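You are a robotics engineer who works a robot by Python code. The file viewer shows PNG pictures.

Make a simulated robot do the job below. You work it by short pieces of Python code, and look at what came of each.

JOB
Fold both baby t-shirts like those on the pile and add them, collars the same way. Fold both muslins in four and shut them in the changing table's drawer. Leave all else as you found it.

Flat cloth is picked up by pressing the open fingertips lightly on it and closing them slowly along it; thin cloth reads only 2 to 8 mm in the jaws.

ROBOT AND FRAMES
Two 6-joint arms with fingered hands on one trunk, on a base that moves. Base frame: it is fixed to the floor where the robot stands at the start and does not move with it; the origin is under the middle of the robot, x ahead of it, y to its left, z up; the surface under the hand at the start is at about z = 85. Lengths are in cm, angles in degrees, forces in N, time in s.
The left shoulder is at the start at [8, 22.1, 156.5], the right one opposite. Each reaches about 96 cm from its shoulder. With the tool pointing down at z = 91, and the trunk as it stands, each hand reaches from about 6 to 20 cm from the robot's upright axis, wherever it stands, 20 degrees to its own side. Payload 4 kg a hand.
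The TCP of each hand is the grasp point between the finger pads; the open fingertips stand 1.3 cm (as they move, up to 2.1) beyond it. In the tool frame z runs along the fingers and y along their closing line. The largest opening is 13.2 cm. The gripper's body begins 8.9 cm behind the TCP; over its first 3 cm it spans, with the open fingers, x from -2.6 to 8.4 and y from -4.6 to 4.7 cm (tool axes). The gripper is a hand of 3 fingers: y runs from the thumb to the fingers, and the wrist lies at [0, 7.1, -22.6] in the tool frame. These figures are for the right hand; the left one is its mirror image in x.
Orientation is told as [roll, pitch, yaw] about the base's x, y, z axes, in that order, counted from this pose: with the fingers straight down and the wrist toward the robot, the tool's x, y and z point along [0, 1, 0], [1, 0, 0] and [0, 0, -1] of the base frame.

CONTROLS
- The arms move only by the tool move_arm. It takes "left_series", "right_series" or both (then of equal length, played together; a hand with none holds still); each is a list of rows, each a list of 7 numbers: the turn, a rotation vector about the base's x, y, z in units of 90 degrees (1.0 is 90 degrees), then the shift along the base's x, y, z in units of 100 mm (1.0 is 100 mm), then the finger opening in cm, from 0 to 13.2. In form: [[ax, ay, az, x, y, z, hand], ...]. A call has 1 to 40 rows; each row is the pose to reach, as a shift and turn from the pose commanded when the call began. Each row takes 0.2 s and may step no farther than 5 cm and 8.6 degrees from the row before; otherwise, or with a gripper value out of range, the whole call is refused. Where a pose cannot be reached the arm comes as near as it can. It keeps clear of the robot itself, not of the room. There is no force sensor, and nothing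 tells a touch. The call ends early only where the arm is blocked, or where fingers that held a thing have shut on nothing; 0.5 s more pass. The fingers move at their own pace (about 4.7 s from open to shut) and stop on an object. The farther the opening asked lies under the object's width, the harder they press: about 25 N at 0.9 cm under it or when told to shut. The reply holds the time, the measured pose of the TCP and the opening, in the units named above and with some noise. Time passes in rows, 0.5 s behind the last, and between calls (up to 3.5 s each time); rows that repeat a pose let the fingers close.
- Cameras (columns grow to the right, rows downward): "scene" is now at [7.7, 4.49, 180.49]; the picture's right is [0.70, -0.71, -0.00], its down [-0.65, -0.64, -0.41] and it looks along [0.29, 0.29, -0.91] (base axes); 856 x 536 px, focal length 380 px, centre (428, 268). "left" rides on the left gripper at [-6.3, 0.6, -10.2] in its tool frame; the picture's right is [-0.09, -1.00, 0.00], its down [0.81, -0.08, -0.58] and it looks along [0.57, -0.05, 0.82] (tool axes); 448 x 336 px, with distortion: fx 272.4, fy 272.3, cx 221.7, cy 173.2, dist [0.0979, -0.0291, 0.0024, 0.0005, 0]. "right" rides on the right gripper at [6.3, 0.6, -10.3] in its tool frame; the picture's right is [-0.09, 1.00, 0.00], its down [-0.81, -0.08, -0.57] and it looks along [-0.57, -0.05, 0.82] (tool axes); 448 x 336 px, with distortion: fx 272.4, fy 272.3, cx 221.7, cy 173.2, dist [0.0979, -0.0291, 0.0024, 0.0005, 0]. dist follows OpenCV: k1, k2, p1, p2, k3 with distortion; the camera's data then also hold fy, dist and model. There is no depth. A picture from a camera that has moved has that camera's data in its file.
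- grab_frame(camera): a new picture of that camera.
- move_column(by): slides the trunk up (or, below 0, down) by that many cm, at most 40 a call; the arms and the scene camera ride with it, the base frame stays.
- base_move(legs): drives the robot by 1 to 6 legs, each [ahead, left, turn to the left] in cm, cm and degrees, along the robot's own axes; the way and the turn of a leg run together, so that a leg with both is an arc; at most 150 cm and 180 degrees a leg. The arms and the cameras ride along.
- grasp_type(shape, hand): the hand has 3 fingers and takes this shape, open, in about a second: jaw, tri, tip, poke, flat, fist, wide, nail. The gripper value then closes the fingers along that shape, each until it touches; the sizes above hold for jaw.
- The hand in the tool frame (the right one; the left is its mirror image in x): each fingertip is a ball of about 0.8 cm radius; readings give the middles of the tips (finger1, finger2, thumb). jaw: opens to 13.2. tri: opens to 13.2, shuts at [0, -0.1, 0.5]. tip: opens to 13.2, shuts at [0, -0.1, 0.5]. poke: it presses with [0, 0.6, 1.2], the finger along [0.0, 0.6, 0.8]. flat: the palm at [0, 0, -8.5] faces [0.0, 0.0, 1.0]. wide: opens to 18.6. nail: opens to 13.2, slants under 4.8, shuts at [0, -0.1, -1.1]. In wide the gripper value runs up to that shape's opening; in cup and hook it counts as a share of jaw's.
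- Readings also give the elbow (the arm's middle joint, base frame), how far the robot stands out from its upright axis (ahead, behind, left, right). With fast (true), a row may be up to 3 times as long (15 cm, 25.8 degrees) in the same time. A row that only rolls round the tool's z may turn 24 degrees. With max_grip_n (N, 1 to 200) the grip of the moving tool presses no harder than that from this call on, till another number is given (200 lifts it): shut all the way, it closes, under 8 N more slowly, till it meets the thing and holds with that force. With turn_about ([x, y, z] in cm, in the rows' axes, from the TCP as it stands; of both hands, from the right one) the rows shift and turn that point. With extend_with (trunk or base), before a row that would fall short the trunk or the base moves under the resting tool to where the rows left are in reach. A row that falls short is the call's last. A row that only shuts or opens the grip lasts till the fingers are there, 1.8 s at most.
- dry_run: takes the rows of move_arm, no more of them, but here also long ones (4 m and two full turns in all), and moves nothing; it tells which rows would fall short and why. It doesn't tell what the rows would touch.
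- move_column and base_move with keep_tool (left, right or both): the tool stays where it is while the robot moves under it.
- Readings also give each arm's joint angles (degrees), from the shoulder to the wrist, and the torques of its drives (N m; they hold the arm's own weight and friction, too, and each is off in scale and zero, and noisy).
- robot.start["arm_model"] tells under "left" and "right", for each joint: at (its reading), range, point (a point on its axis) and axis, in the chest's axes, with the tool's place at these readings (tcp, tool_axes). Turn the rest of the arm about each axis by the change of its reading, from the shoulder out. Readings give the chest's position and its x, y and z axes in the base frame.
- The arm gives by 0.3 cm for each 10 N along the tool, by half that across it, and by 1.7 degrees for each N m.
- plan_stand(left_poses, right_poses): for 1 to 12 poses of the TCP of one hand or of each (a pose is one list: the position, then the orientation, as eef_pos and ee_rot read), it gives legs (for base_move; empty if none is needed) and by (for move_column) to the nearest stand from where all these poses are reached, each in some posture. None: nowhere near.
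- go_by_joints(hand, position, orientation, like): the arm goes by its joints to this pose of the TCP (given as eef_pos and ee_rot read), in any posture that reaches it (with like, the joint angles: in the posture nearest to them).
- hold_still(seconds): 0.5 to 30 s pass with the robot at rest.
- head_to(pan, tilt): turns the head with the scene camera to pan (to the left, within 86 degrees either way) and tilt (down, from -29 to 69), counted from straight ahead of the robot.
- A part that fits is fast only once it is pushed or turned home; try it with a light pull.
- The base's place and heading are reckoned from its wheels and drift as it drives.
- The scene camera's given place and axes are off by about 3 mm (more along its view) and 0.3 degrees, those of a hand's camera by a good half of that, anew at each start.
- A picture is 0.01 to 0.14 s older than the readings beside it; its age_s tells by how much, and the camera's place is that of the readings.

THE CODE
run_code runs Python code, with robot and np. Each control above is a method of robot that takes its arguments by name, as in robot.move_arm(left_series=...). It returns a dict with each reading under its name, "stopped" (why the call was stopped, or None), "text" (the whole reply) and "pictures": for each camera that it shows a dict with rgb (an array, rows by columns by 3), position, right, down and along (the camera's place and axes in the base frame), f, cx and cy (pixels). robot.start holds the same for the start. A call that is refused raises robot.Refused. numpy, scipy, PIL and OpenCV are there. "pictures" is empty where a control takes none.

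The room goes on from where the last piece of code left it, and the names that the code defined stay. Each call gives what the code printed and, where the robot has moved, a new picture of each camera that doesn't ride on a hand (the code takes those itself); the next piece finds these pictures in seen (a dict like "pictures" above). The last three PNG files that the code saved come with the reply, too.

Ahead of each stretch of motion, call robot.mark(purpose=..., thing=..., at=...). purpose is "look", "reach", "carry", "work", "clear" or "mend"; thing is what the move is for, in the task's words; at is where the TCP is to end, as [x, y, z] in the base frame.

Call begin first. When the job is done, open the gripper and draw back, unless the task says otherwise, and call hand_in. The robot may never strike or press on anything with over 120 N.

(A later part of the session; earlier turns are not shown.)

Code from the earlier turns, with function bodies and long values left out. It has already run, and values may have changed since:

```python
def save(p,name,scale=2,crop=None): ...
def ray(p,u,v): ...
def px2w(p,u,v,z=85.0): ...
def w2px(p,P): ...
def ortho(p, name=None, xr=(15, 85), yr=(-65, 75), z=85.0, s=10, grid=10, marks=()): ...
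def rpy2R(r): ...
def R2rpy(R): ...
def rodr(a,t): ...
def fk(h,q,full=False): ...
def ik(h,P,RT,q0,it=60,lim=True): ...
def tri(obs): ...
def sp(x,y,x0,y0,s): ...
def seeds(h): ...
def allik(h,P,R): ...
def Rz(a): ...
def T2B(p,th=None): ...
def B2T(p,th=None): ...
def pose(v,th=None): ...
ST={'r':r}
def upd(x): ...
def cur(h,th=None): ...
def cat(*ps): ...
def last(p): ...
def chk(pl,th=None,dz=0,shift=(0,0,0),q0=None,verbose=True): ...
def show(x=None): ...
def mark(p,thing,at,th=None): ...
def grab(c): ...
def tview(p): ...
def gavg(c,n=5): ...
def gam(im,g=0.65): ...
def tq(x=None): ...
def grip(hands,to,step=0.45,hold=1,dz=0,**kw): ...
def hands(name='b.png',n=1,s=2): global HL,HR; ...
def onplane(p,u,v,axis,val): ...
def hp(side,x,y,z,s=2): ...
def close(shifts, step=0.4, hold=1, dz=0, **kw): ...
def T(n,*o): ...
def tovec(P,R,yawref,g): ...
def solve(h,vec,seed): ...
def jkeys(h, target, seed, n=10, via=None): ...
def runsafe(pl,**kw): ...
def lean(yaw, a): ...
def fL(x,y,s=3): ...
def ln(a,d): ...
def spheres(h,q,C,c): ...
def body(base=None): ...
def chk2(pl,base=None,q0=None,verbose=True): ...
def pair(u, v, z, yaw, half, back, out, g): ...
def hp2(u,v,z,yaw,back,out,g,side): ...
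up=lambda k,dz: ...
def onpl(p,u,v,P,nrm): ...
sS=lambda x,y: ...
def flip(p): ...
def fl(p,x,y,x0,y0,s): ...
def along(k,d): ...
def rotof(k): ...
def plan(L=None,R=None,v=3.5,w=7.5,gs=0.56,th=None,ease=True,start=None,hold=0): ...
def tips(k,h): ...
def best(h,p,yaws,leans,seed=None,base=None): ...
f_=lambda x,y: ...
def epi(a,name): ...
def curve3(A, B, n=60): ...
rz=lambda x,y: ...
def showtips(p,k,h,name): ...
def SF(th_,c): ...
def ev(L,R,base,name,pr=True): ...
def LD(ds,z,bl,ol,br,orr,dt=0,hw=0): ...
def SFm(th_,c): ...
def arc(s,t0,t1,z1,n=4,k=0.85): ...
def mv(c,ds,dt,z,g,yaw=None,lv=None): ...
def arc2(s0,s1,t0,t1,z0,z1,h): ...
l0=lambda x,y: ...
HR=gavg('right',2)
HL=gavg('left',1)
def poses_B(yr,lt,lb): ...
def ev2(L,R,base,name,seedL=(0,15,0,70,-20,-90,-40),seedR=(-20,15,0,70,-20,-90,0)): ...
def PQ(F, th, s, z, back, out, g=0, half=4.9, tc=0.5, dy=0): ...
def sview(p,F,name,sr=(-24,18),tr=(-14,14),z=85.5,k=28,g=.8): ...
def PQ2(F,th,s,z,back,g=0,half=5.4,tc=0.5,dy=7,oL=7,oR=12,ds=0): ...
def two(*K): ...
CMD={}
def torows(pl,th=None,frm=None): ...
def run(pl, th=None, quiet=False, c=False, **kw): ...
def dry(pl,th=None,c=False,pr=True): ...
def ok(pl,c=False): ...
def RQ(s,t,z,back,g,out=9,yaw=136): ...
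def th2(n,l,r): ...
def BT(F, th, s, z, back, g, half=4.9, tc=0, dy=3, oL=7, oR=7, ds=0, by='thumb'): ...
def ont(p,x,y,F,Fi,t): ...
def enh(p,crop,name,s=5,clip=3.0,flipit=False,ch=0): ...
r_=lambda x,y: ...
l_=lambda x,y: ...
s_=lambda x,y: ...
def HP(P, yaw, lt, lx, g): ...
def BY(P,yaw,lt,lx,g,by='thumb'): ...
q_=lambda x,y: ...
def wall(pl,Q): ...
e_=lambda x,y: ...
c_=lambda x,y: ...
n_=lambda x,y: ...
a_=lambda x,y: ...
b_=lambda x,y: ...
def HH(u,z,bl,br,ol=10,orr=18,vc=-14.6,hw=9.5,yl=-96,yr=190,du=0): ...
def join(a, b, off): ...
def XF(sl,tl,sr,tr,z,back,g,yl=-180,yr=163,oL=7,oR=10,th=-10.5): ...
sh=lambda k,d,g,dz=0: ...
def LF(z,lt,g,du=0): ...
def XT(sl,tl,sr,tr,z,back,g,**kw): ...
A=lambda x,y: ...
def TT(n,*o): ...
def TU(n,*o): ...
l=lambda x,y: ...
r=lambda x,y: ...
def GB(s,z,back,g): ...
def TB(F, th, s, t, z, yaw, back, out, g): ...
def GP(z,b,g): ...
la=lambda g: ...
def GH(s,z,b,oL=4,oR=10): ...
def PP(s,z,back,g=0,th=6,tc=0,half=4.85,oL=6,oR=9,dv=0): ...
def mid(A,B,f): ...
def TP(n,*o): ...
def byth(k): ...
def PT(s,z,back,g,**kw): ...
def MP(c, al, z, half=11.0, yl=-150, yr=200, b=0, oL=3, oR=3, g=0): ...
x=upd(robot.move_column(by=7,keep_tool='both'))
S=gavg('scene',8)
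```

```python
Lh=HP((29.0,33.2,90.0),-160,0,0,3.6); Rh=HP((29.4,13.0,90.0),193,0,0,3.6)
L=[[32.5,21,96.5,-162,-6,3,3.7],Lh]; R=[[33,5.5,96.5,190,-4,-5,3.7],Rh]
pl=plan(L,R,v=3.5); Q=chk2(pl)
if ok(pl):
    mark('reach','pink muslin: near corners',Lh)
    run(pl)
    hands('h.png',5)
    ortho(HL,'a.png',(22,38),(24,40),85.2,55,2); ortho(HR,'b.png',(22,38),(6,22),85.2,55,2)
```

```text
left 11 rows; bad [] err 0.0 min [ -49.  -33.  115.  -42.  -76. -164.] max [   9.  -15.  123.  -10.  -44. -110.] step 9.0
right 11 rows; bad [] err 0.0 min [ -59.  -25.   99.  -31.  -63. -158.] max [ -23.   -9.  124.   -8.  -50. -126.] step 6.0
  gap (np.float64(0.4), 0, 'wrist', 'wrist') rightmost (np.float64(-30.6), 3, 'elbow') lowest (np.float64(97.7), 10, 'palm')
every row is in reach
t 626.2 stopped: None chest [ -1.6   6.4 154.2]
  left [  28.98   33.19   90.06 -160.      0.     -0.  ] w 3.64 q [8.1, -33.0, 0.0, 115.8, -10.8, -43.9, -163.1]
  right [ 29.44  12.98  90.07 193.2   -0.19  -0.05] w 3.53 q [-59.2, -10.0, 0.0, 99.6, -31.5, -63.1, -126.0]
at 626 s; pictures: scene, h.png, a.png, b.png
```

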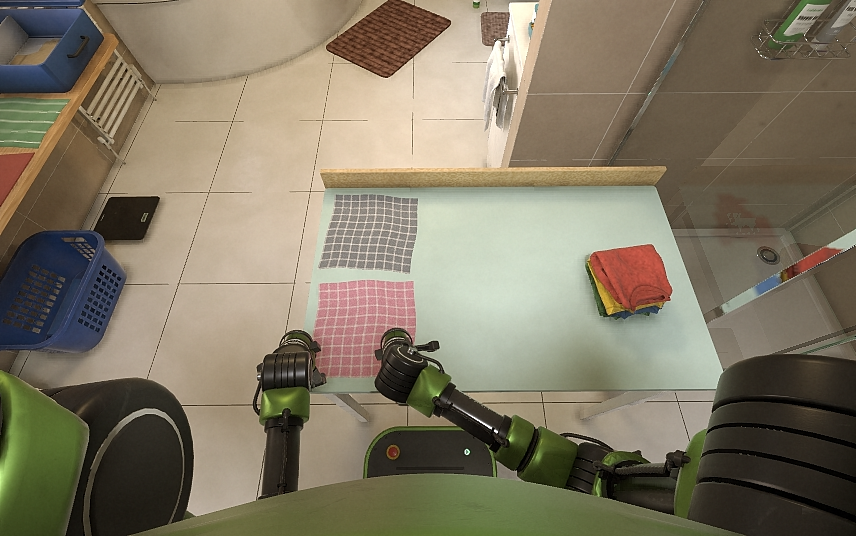

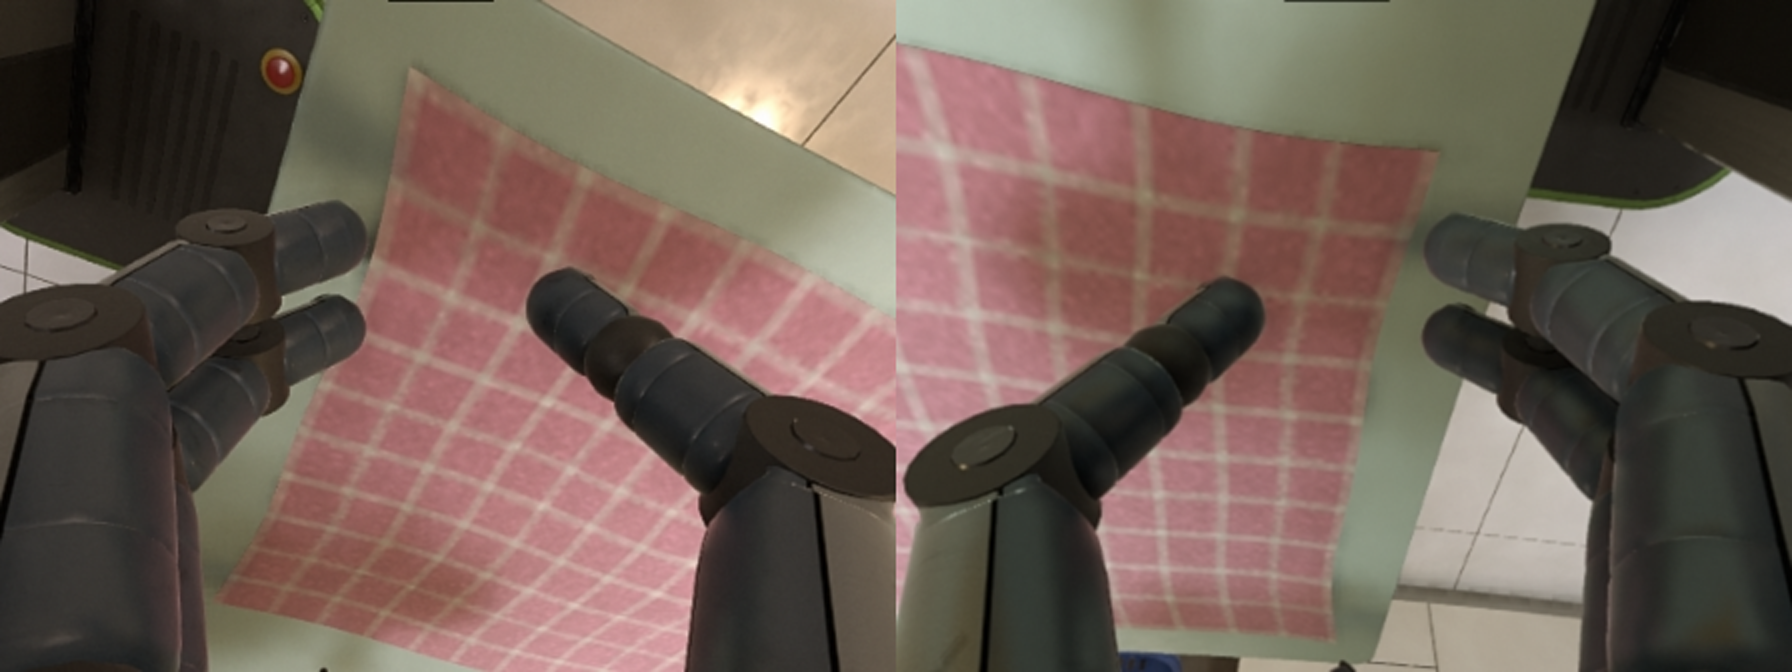

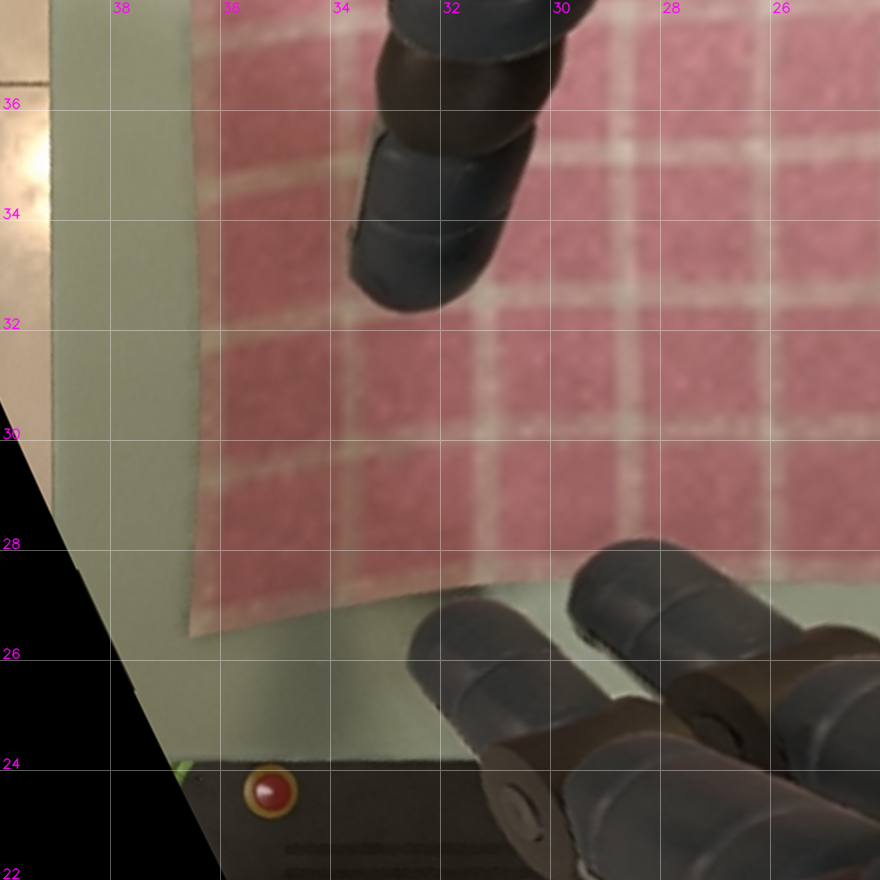

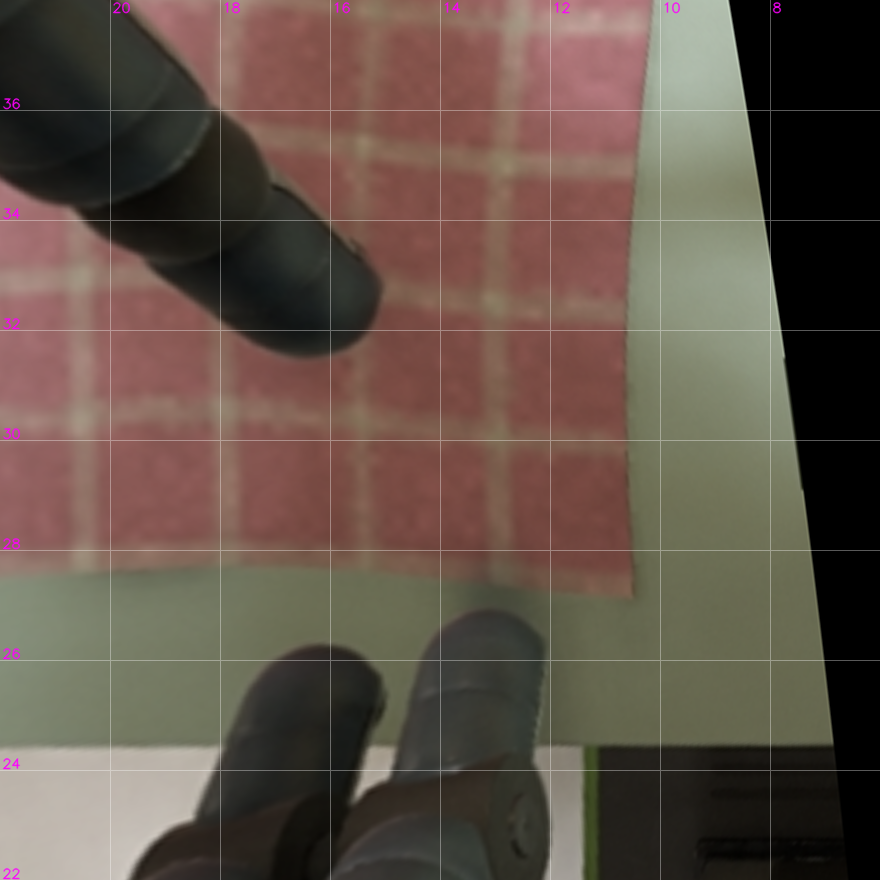

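```python
Lp=HP((30.15,34.5,86.25),-160,1,0,3.6); Rp=HP((30.75,13.1,86.25),193,1,0,3.6)
print(tips(Lp,'left'),tips(Rp,'right'))
pl=plan([up(Lp,1.3),Lp],[up(Rp,1.3),Rp],v=1.3)
run(pl); tq()
pl=plan([sh(Lp,0,0)],[sh(Rp,0,0)],gs=0.35,start=CMD,ease=False,hold=2)
run(pl,c=True); tq()
hands('h.png',4)
```

```text
[[28.1 32.5 85.8]
 [27.3 34.7 85.8]
 [32.6 35.4 85.8]] [[28.5 11.3 85.8]
 [27.9 13.7 85.8]
 [33.3 13.7 85.8]]
t 627.6 stopped: None chest [ -1.7   6.3 154.2]
  left [  30.28   34.54   86.47 -160.1     0.72    0.37] w 3.64 q [12.0, -28.8, 0.0, 107.5, -7.5, -40.0, -168.3]
  right [ 30.78  13.17  86.49 192.7    0.85  -0.12] w 3.56 q [-56.7, -7.3, 0.0, 91.2, -31.3, -57.5, -124.8]
    left tq [1.22, -1.53, 0.49, 6.97, -0.28, 0.29, 0.01] tips [[-1.13, 2.61, 0.51], [1.23, 2.65, 0.54], [-0.01, -2.72, 0.42]]
    right tq [-0.75, 3.23, -0.37, 5.67, -0.02, 0.02, 0.06] tips [[1.25, 2.59, 0.47], [-1.16, 2.62, 0.59], [0.04, -2.63, 0.42]]
t 631.0 stopped: None chest [ -1.6   6.3 154.2]
  left [  30.19   34.48   86.3  -160.1     0.81    0.4 ] w 0.83 q [11.9, -28.9, 0.0, 107.4, -7.7, -39.9, -168.0]
  right [ 30.73  13.15  86.27 192.7    0.94  -0.09] w 0.68 q [-56.7, -7.3, 0.0, 91.0, -31.2, -57.5, -124.8]
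    left tq [1.19, -0.74, 0.2, 8.88, -0.48, 0.61, -0.01] tips [[-1.26, 0.72, 0.26], [1.19, 0.77, 0.31], [0.03, -0.55, 0.03]]
    right tq [0.05, 4.28, 0.06, 6.86, -0.43, -0.16, -0.13] tips [[1.32, 0.79, 0.29], [-1.13, 0.7, 0.3], [0.01, -0.55, 0.13]]
at 631 s; pictures: scene, h.png
```

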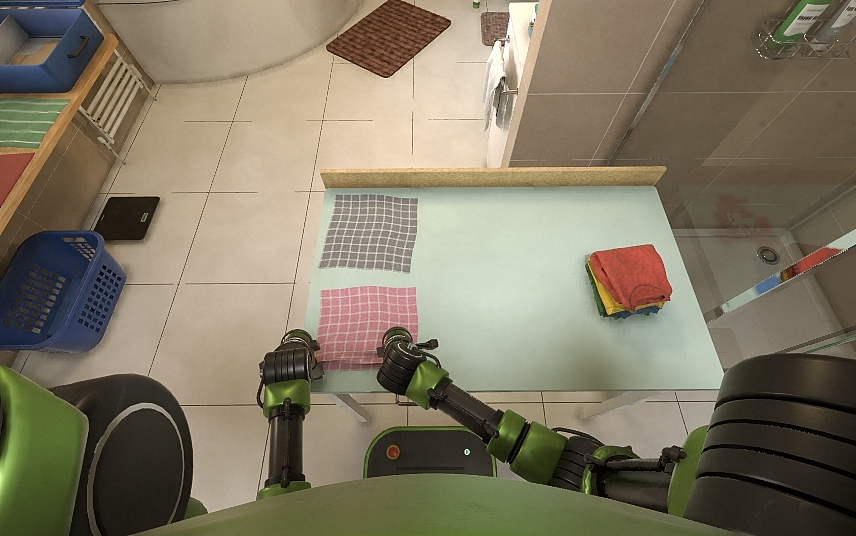

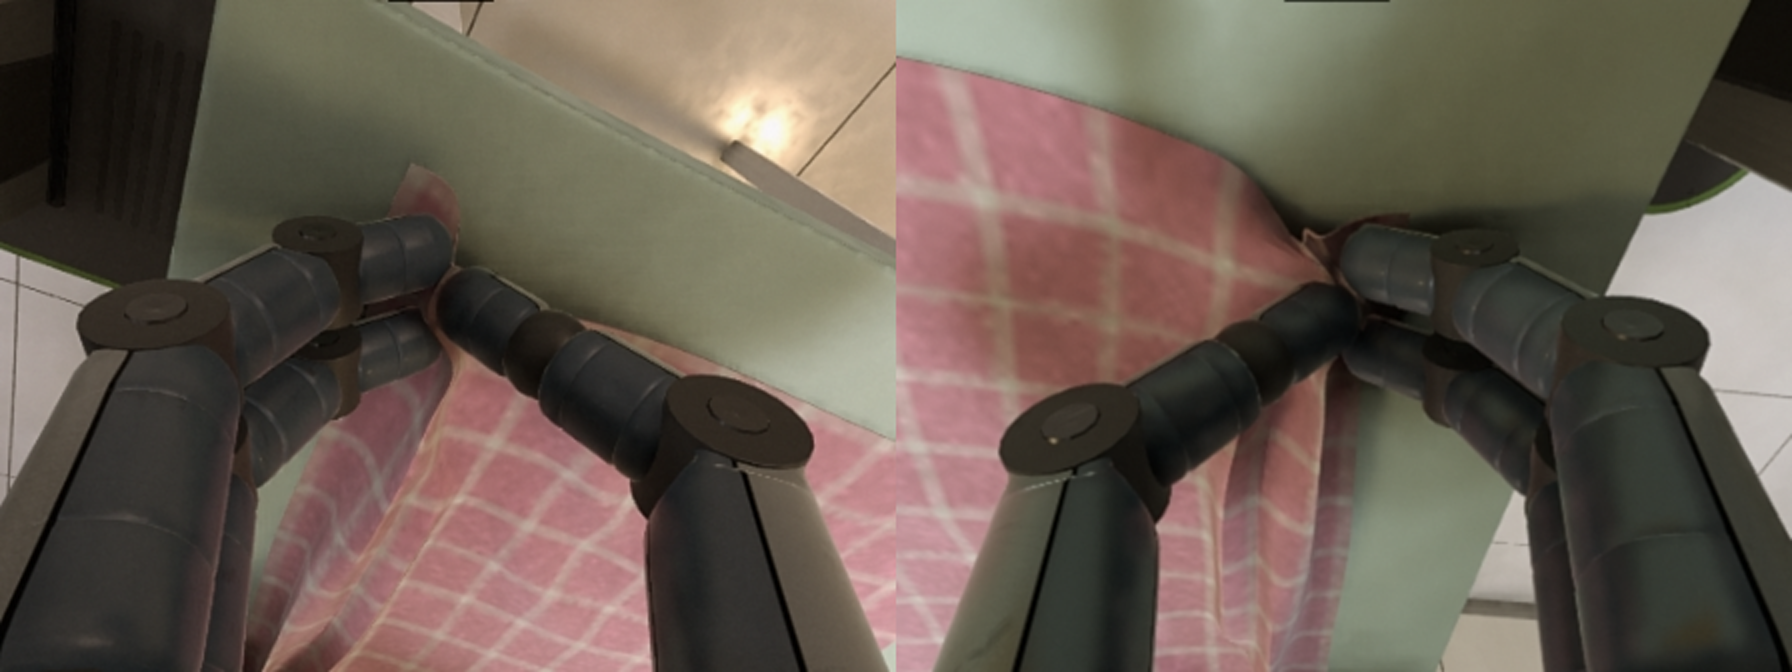

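```python
def MQ(c,al,z,f,half=10.7,b=0,o=0,yl=(-160,-196),yr=(193,140),g=0):
    return MP(c,al,z,half,yl[0]+(yl[1]-yl[0])*f,yr[0]+(yr[1]-yr[0])*f,b,o,o,g)
AL=-68; dd=np.array(ln(1,AL)); E=np.array([43.0,1.0])
K=[MQ((31.5,23.8),1.6,90,0),MQ((37,23.3),1,98,0),MQ((44,21.5),-5,107,.05),MQ((46.5,16),-28,111.5,.4,o=2),MQ((44.5,8),-55,112,.8,o=3),MQ(E-3*dd,AL,111.5,1,o=3)]
pl=plan(*two(*K),v=2.6,w=6,start=CMD); Q=chk2(pl)
sp_=np.linalg.norm(pl['left'][:,:3]-pl['right'][:,:3],axis=1); print(sp_.round(1))
if ok(pl,True):
    mark('work','pink muslin: first fold',(*E,87))
    run(pl,c=True)
    hands('h.png',3); S=gavg('scene',4); save(S,'s.png',3,(280,170,620,420))
```

```text
left 23 rows; bad [19] err 0.1 min [ -24.  -29.  108.  -10.  -87. -172.] max [  12.   15.  124.   -3.  -42. -166.] step 4.0
right 23 rows; bad [] err 0.0 min [ -56.   -9.   93.  -45. -112. -153.] max [ -39.    5.  135.  -19.  -59. -117.] step 4.0
  gap (np.float64(5.1), 22, 'fore', 'wrist') rightmost (np.float64(-25.5), 22, 'elbow') lowest (np.float64(95.2), 0, 'palm')
[21.4 21.4 21.4 21.4 21.4 21.4 21.4 21.4 21.4 21.4 21.4 21.4 21.5 21.5 21.4 21.1 21.  21.1 21.3 21.5 21.5 21.4 21.4]
every row is in reach
t 636.3 stopped: None chest [ -1.4   6.3 154.2]
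  left [  51.88    7.68  111.45 -196.16    2.86    1.25] w 0.58 q [-24.9, 14.4, 0.0, 108.8, -3.7, -85.6, -171.7]
  right [ 32.04  -0.26 111.46 139.82  -2.45  -1.2 ] w 0.47 q [-45.7, -9.4, 0.0, 136.0, -45.2, -112.6, -116.4]
at 638 s; pictures: scene, h.png, s.png
```

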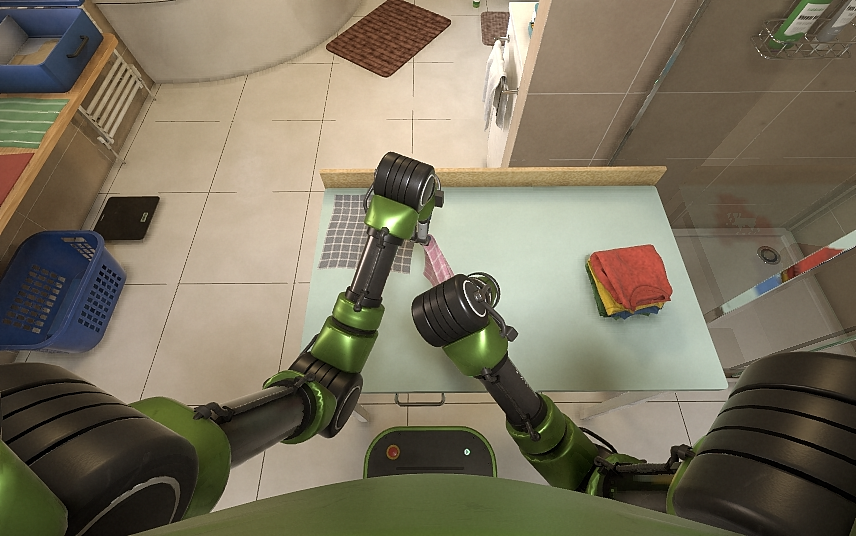

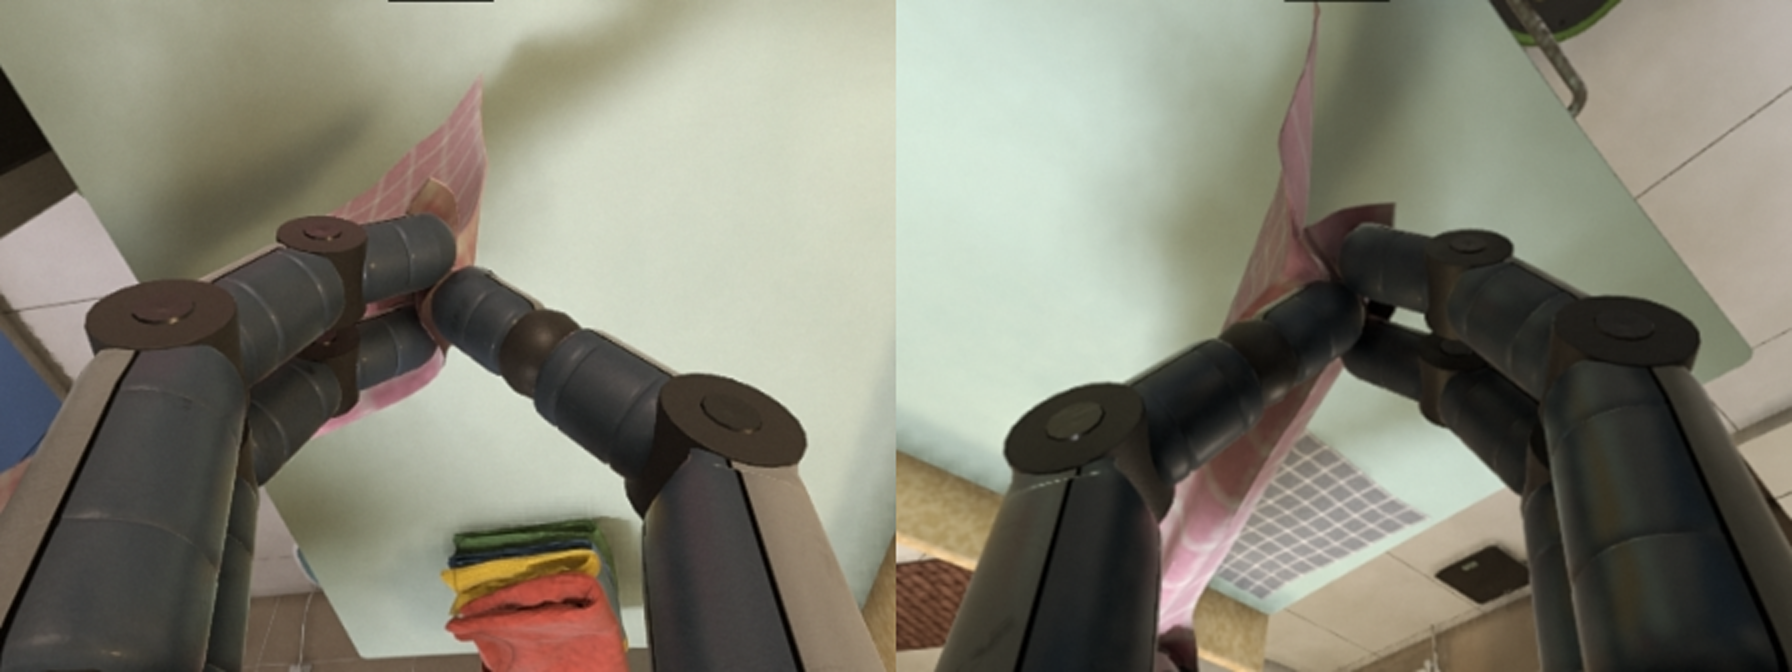

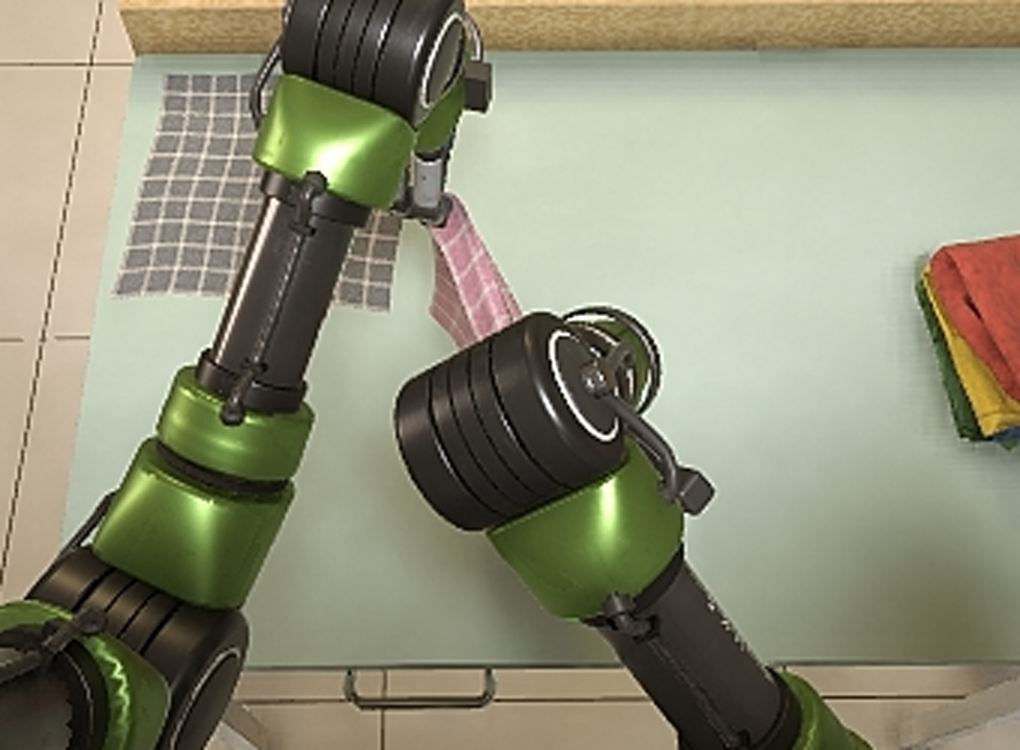

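```python
TU('far bottom',l(483,73),(S,*sp(433,312,280,170,3)))
mf,mfi=SFm(AL,E)
def MZ(s,z,b=0,t=0,**kw): return MQ(mf(s,t),AL,z,1,b=b,o=3,**kw)
K=[MZ(-1.2,109.2),MZ(1.0,107.2),MZ(7.5,101.2),MZ(14.3,94.6)]
p1=plan(*two(*K),v=1.6,start=CMD)
K=[MZ(11.5,94.3),MZ(7.6,91.9),MZ(5.2,89.2)]
p2=plan(*two(*K),v=1.5,start=last(p1))
Q=chk2(cat(p1,p2))
if ok(cat(p1,p2),True):
    run(p1,c=True)
    hands('h.png',3); S=gavg('scene',4); sview(S,mf,'o.png',(-6,20),(-18,18),85.2,28)
```

```text
far bottom [53.2  7.9 90.1] [array([1.9, 3.8]), array([-1.5,  0.6])]
left 26 rows; bad [] err 0.0 min [ -36.   15.   49.  -15.  -84. -172.] max [ -25.   34.  107.   -4.  -46. -153.] step 6.0
right 26 rows; bad [] err 0.0 min [ -45.  -20.  105.  -45. -111. -126.] max [  -8.  -10.  135.  -31.  -67. -102.] step 3.0
  gap (np.float64(4.9), 5, 'fore', 'wrist') rightmost (np.float64(-28.7), 25, 'elbow') lowest (np.float64(96.9), 25, 'palm')
every row is in reach
t 645.7 stopped: None chest [ -1.4   6.2 154.2]
  left [  58.3    -8.43   94.52 -196.06    2.74    1.19] w 0.58 q [-36.9, 33.6, 0.0, 50.0, -14.9, -48.0, -152.3]
  right [ 38.5  -16.33  94.54 139.82  -2.31  -1.19] w 0.47 q [-7.8, -19.0, 0.0, 114.5, -30.5, -67.2, -126.1]
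at 648 s; pictures: scene, h.png, o.png
```

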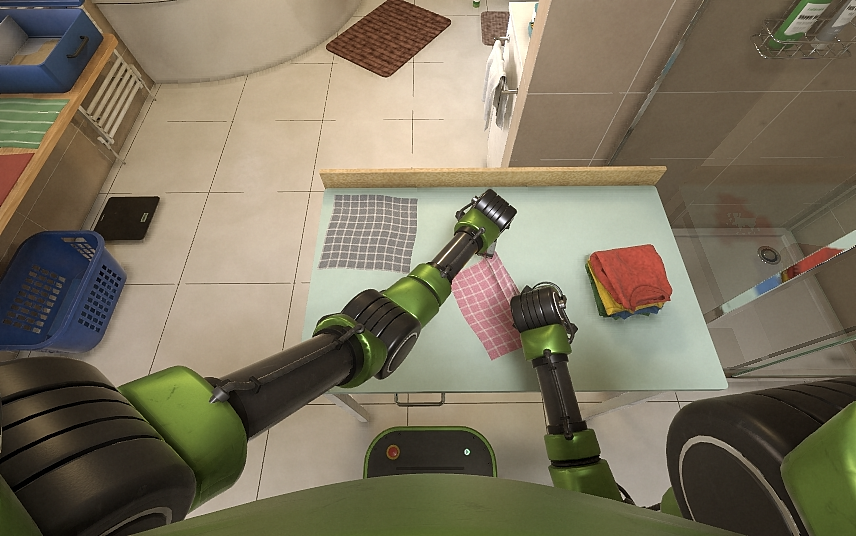

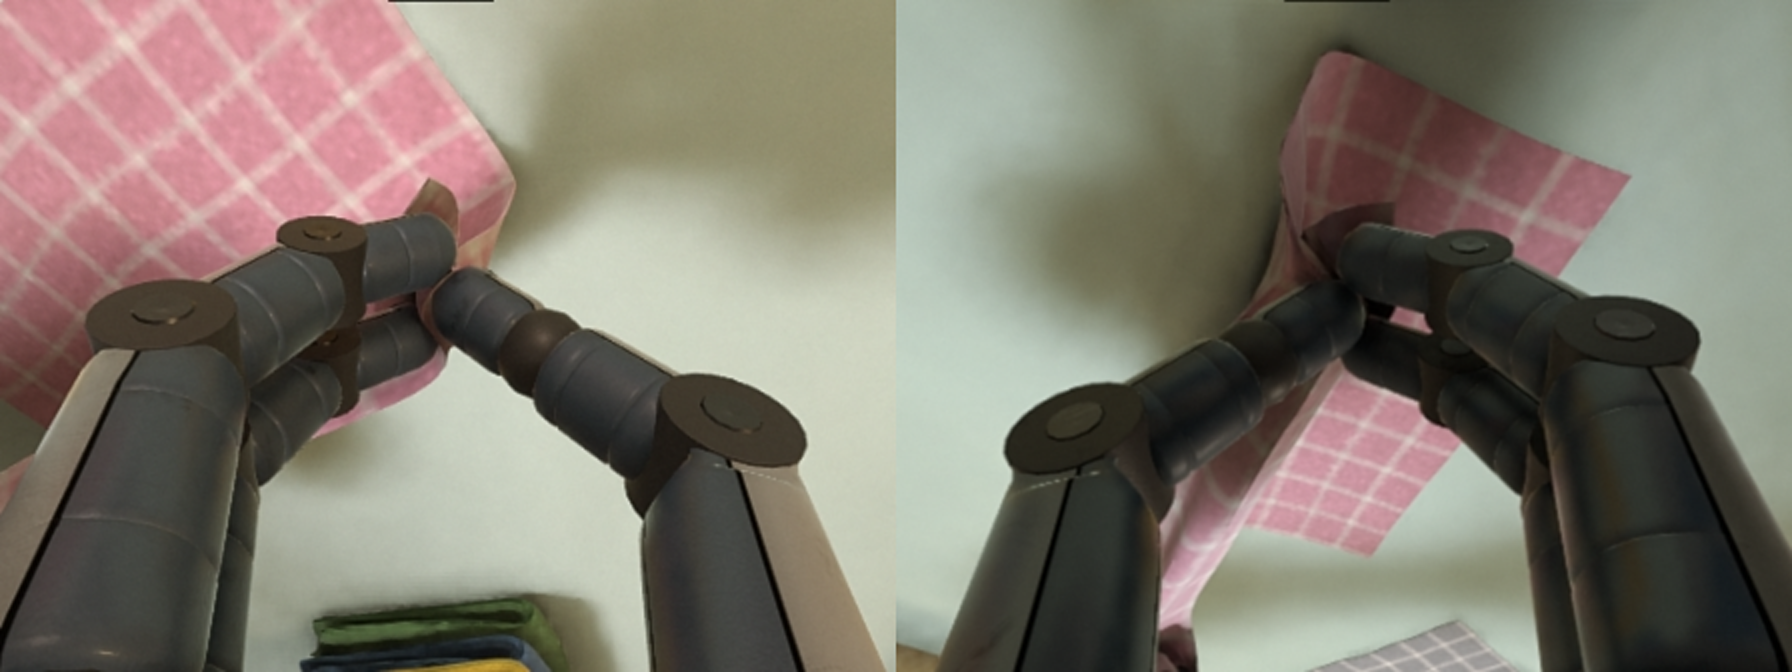

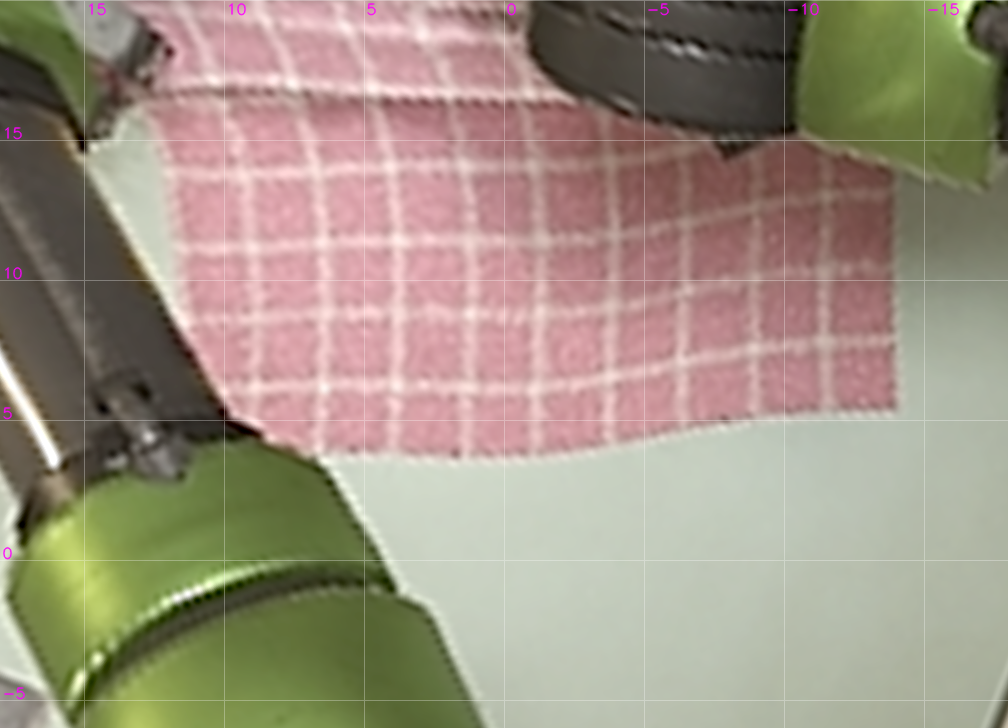

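```python
print('near corner',mfi(hp('r',1631,177,85.15)),'far corner',mfi(hp('r',1371,556,85.15)),'edge',mfi(hp('r',1560,275,85.15)),mfi(hp('r',1455,432,85.15)))
print('near side',[mfi(hp('r',x,y,85.2)) for x,y in[(1565,152),(1500,125),(1432,92),(1365,60)]], 'fold',mfi(hp('r',1330,52,85.8)))
print('far side',[mfi(hp('l',x,y,85.2)) for x,y in[(400,8),(437,68),(478,123)]],'fold',mfi(hp('l',515,180,85.8)))
print(mfi(cur('left')),mfi(cur('right')))
```

```text
near corner [  5.  -14.1] far corner [ 3.4 11.4] edge [ 4.7 -9.9] [ 4.1 -0.3]
near side [array([  7.6, -14. ]), array([ 10.1, -13.9]), array([ 12.7, -13.9]), array([ 15.1, -14. ])] fold [ 16.2 -13.8]
far side [array([ 9.6, 11.8]), array([11.5, 11.9]), array([13.6, 12.1])] fold [15.8 12.3]
[14.5 10.7] [ 14.4 -10.7]
at 648 s; pictures: none, as the robot has not moved
```

```python
def M2(sl,tl,sr,tr,z,bl=0,br=0,g=0,yl=-196,yr=140,F=None,al=None,o=3):
    F=F or mf; al=AL if al is None else al
    return ([*F(sl,tl),z,yl,*(np.array(ln(bl,yl))+ln(o,al+90)),g],[*F(sr,tr),z,yr,*(np.array(ln(br,yr))+ln(o,al-90)),g])
K=[M2(15.7,10.1,17.4,-11.1,93.7)]
p1=plan(*two(*K),v=1.3,start=CMD)
K=[M2(12.8,9.9,14.3,-11.25,93.1,3,3),M2(9.6,9.8,11.0,-11.35,90.6,6,6),M2(7.7,9.7,9.1,-11.4,87.2,8,8)]
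p2=plan(*two(*K),v=1.4,start=last(p1)); pl=cat(p1,p2)
Q=chk2(pl)
if ok(pl,True):
    run(pl,c=True)
    hands('h.png',4); S=gavg('scene',4); sview(S,mf,'o.png',(-2,22),(-18,18),85.2,28)
```

```text
left 14 rows; bad [] err 0.0 min [ -38.   19.   43.  -21.  -47. -152.] max [ -35.   37.   61.  -15.  -35. -148.] step 5.0
right 14 rows; bad [] err 0.0 min [ -26.  -22.  101.  -50.  -66. -131.] max [ -2. -18. 114. -28. -63. -96.] step 5.0
  gap (np.float64(5.8), 13, 'wrist', 'box') rightmost (np.float64(-29.2), 12, 'elbow') lowest (np.float64(94.7), 13, 'palm')
every row is in reach
t 654.6 stopped: None chest [ -1.4   6.2 154.2]
  left [  54.97   -2.57   87.12 -196.     -4.81    3.56] w 0.58 q [-34.9, 19.2, 0.0, 58.3, -20.9, -34.8, -147.9]
  right [ 35.87 -11.76  87.08 140.    -8.55   3.81] w 0.47 q [-25.9, -21.4, 0.0, 101.5, -49.1, -63.7, -96.7]
at 657 s; pictures: scene, h.png, o.png
```

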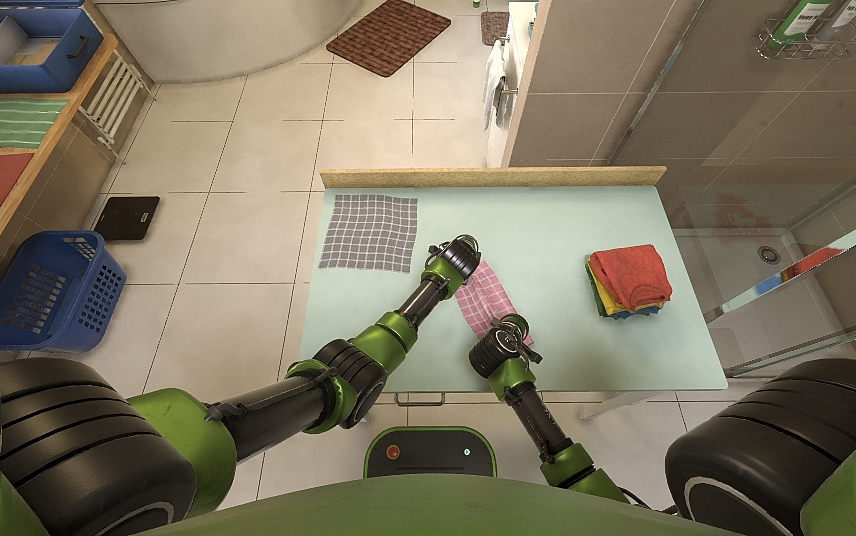

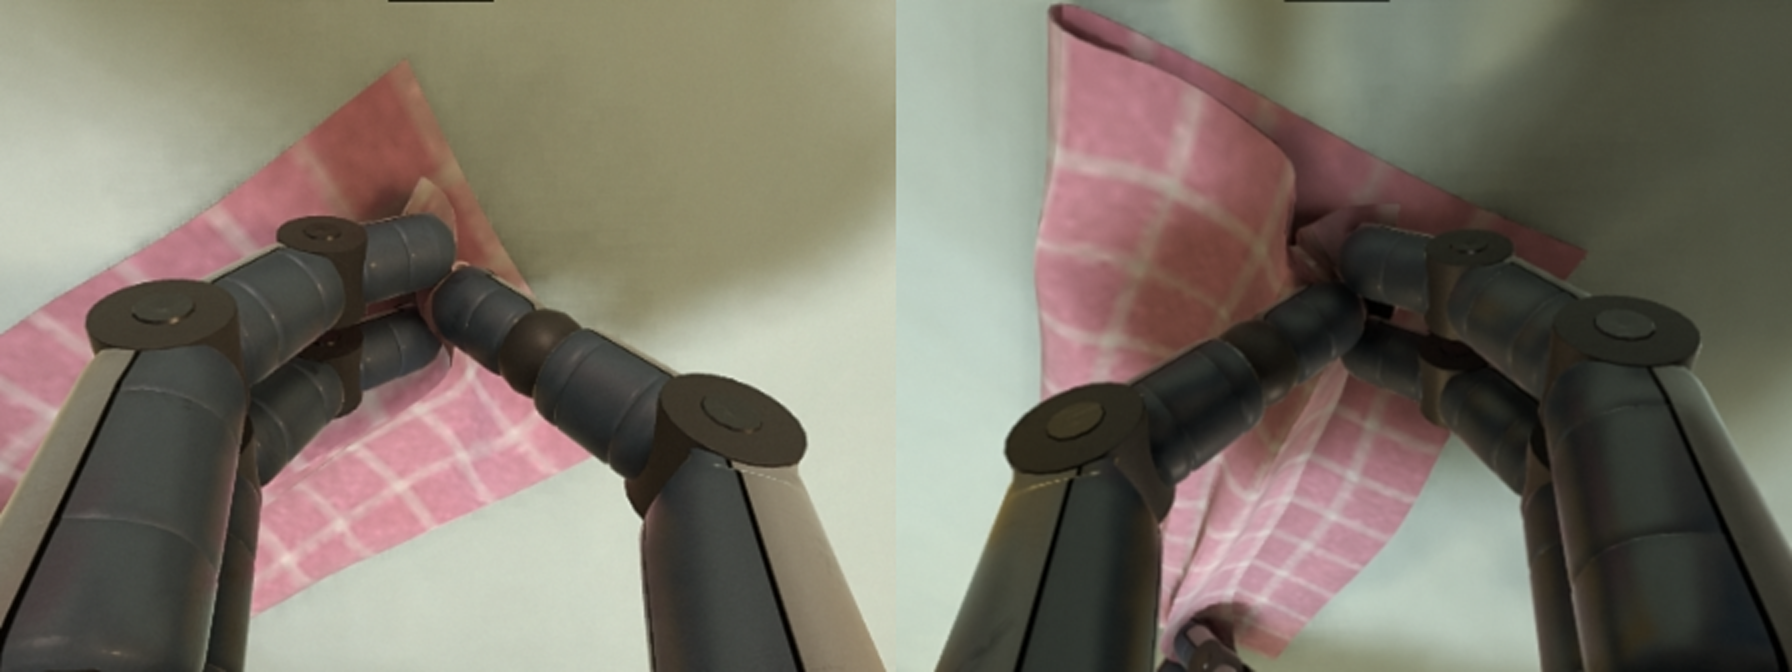

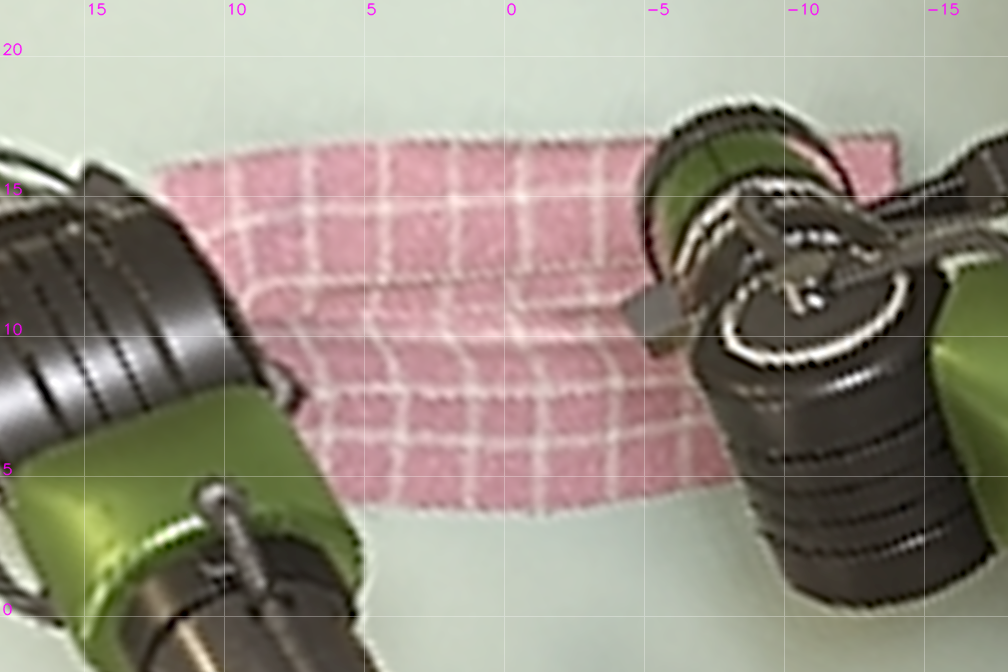

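```python
K=[M2(7.1,9.7,8.5,-11.4,86.85,5,5)]
p0=plan(*two(*K),v=.7,start=CMD,ease=False)
K=[M2(6.2,9.6,7.6,-11.6,86.9,3,3,g=2.0),M2(5.2,9.4,6.7,-11.8,87.0,2,2,g=3.8)]
p1=plan(*two(*K),v=1.0,gs=.5,start=last(p0),ease=False)
K=[M2(5.0,9.4,6.5,-11.8,88.5,2,2,g=3.8),M2(5.0,9.4,6.5,-11.8,91.5,2,2,g=3.8)]
p2=plan(*two(*K),v=1.5,start=last(p1)); pl=cat(p0,p1,p2)
Q=chk2(pl)
if ok(pl,True):
    mark('clear','pink muslin',K[-1][0])
    run(pl,c=True)
    hands('h.png',4); S=gavg('scene',4); sview(S,mf,'o.png',(-2,22),(-18,18),85.2,28)
```

```text
left 14 rows; bad [] err 0.0 min [ -34.   17.   57.  -18.  -49. -159.] max [ -32.   20.   71.  -11.  -37. -151.] step 3.0
right 14 rows; bad [] err 0.0 min [ -28.  -22.  101.  -46.  -72. -104.] max [-25. -20. 111. -41. -64. -99.] step 2.0
  gap (np.float64(6.2), 13, 'fore', 'wrist') rightmost (np.float64(-29.5), 13, 'elbow') lowest (np.float64(94.5), 1, 'palm')
every row is in reach
t 664.4 stopped: None chest [ -1.4   6.2 154.2]
  left [  53.68   -0.04   91.52 -195.99    1.      1.69] w 3.74 q [-32.5, 16.5, 0.0, 71.3, -11.7, -49.6, -158.5]
  right [ 34.49  -9.46  91.46 139.98  -4.42   0.19] w 3.71 q [-27.7, -22.2, 0.0, 111.0, -41.1, -72.2, -103.9]
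at 664 s; pictures: scene, h.png, o.png
```

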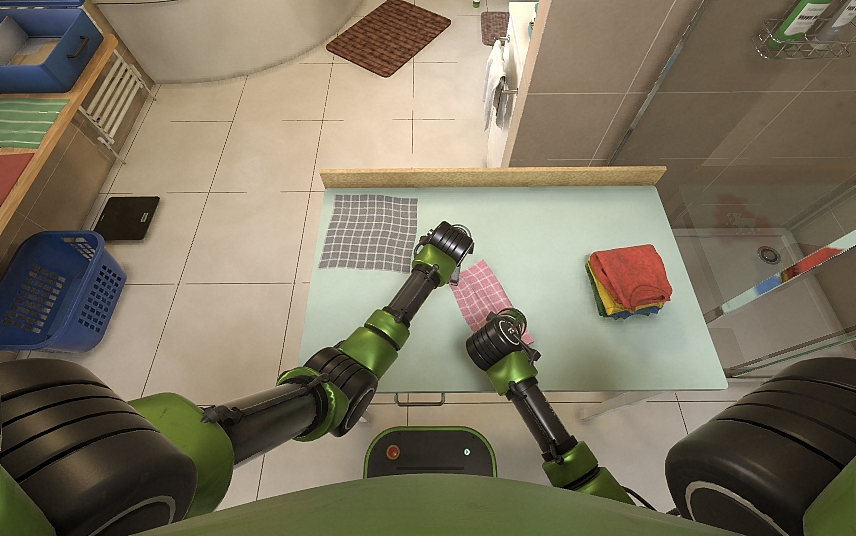

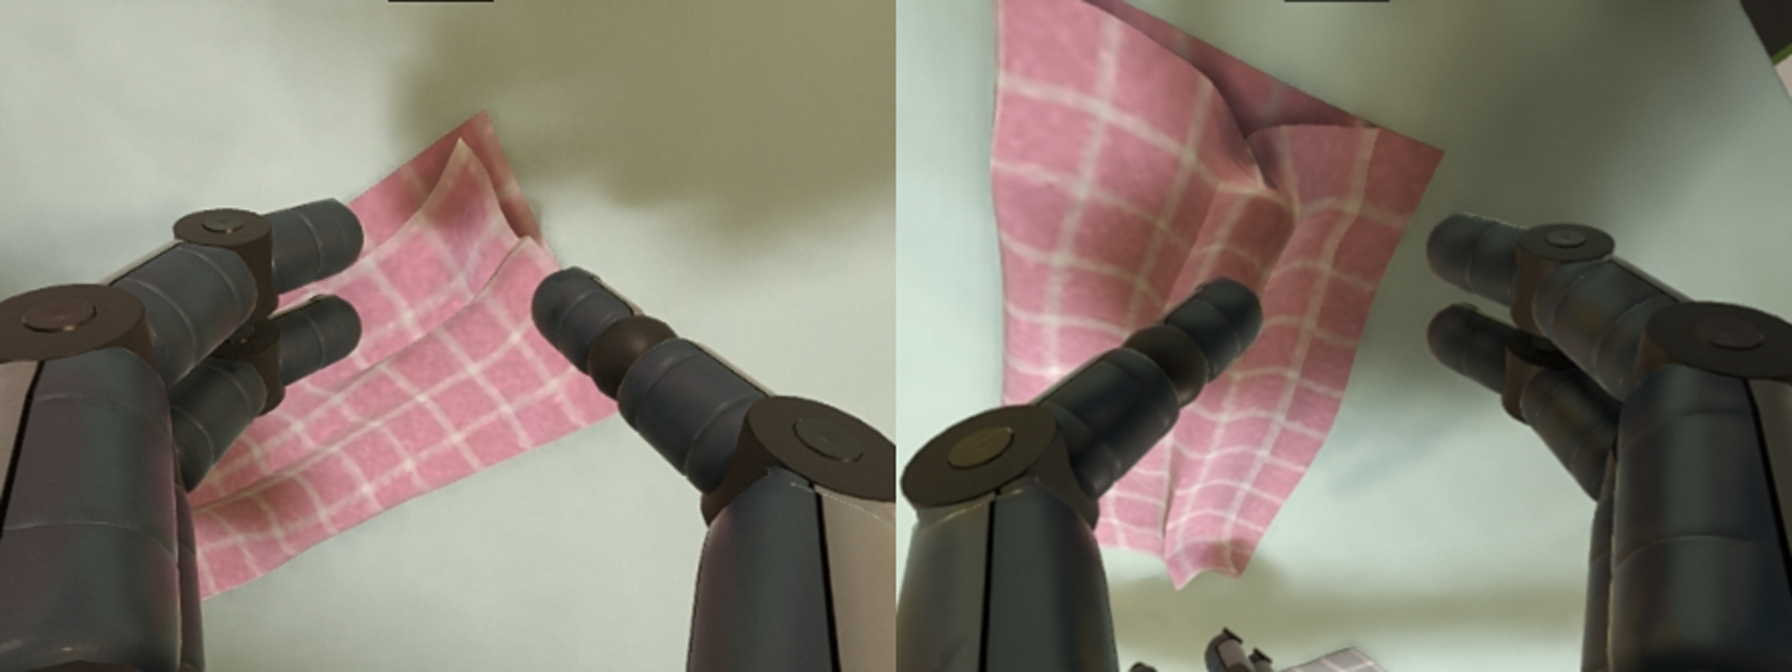

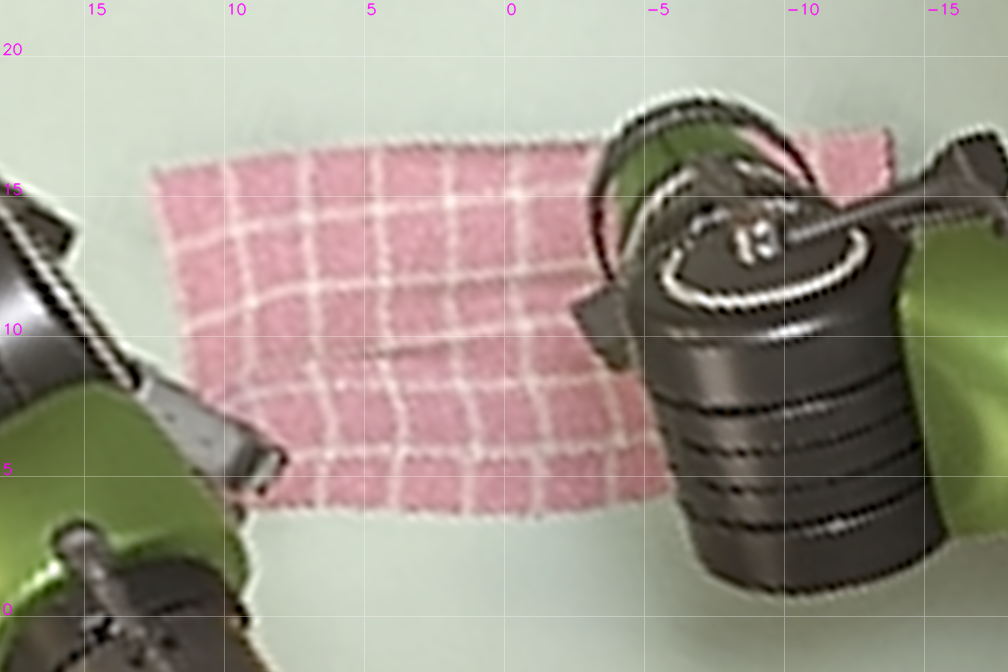

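```python
sview(HR,mf,'a.png',(0,20),(-17,5),85.3,45); sview(HL,mf,'b.png',(0,20),(-5,17),85.3,45)
print([ (mfi(t),t[2]) for t in tips(cur('left'),'left')],[(mfi(t),t[2]) for t in tips(cur('right'),'right')])
```

```text
[(array([4.3, 6.6]), np.float64(91.1)), (array([2.4, 8.1]), np.float64(91.0)), (array([ 6.7, 11.7]), np.float64(91.1))] [(array([  4.7, -14.1]), np.float64(90.7)), (array([  3.6, -12. ]), np.float64(90.9)), (array([  8.9, -10.5]), np.float64(91.2))]
at 664 s; pictures: a.png, b.png
```

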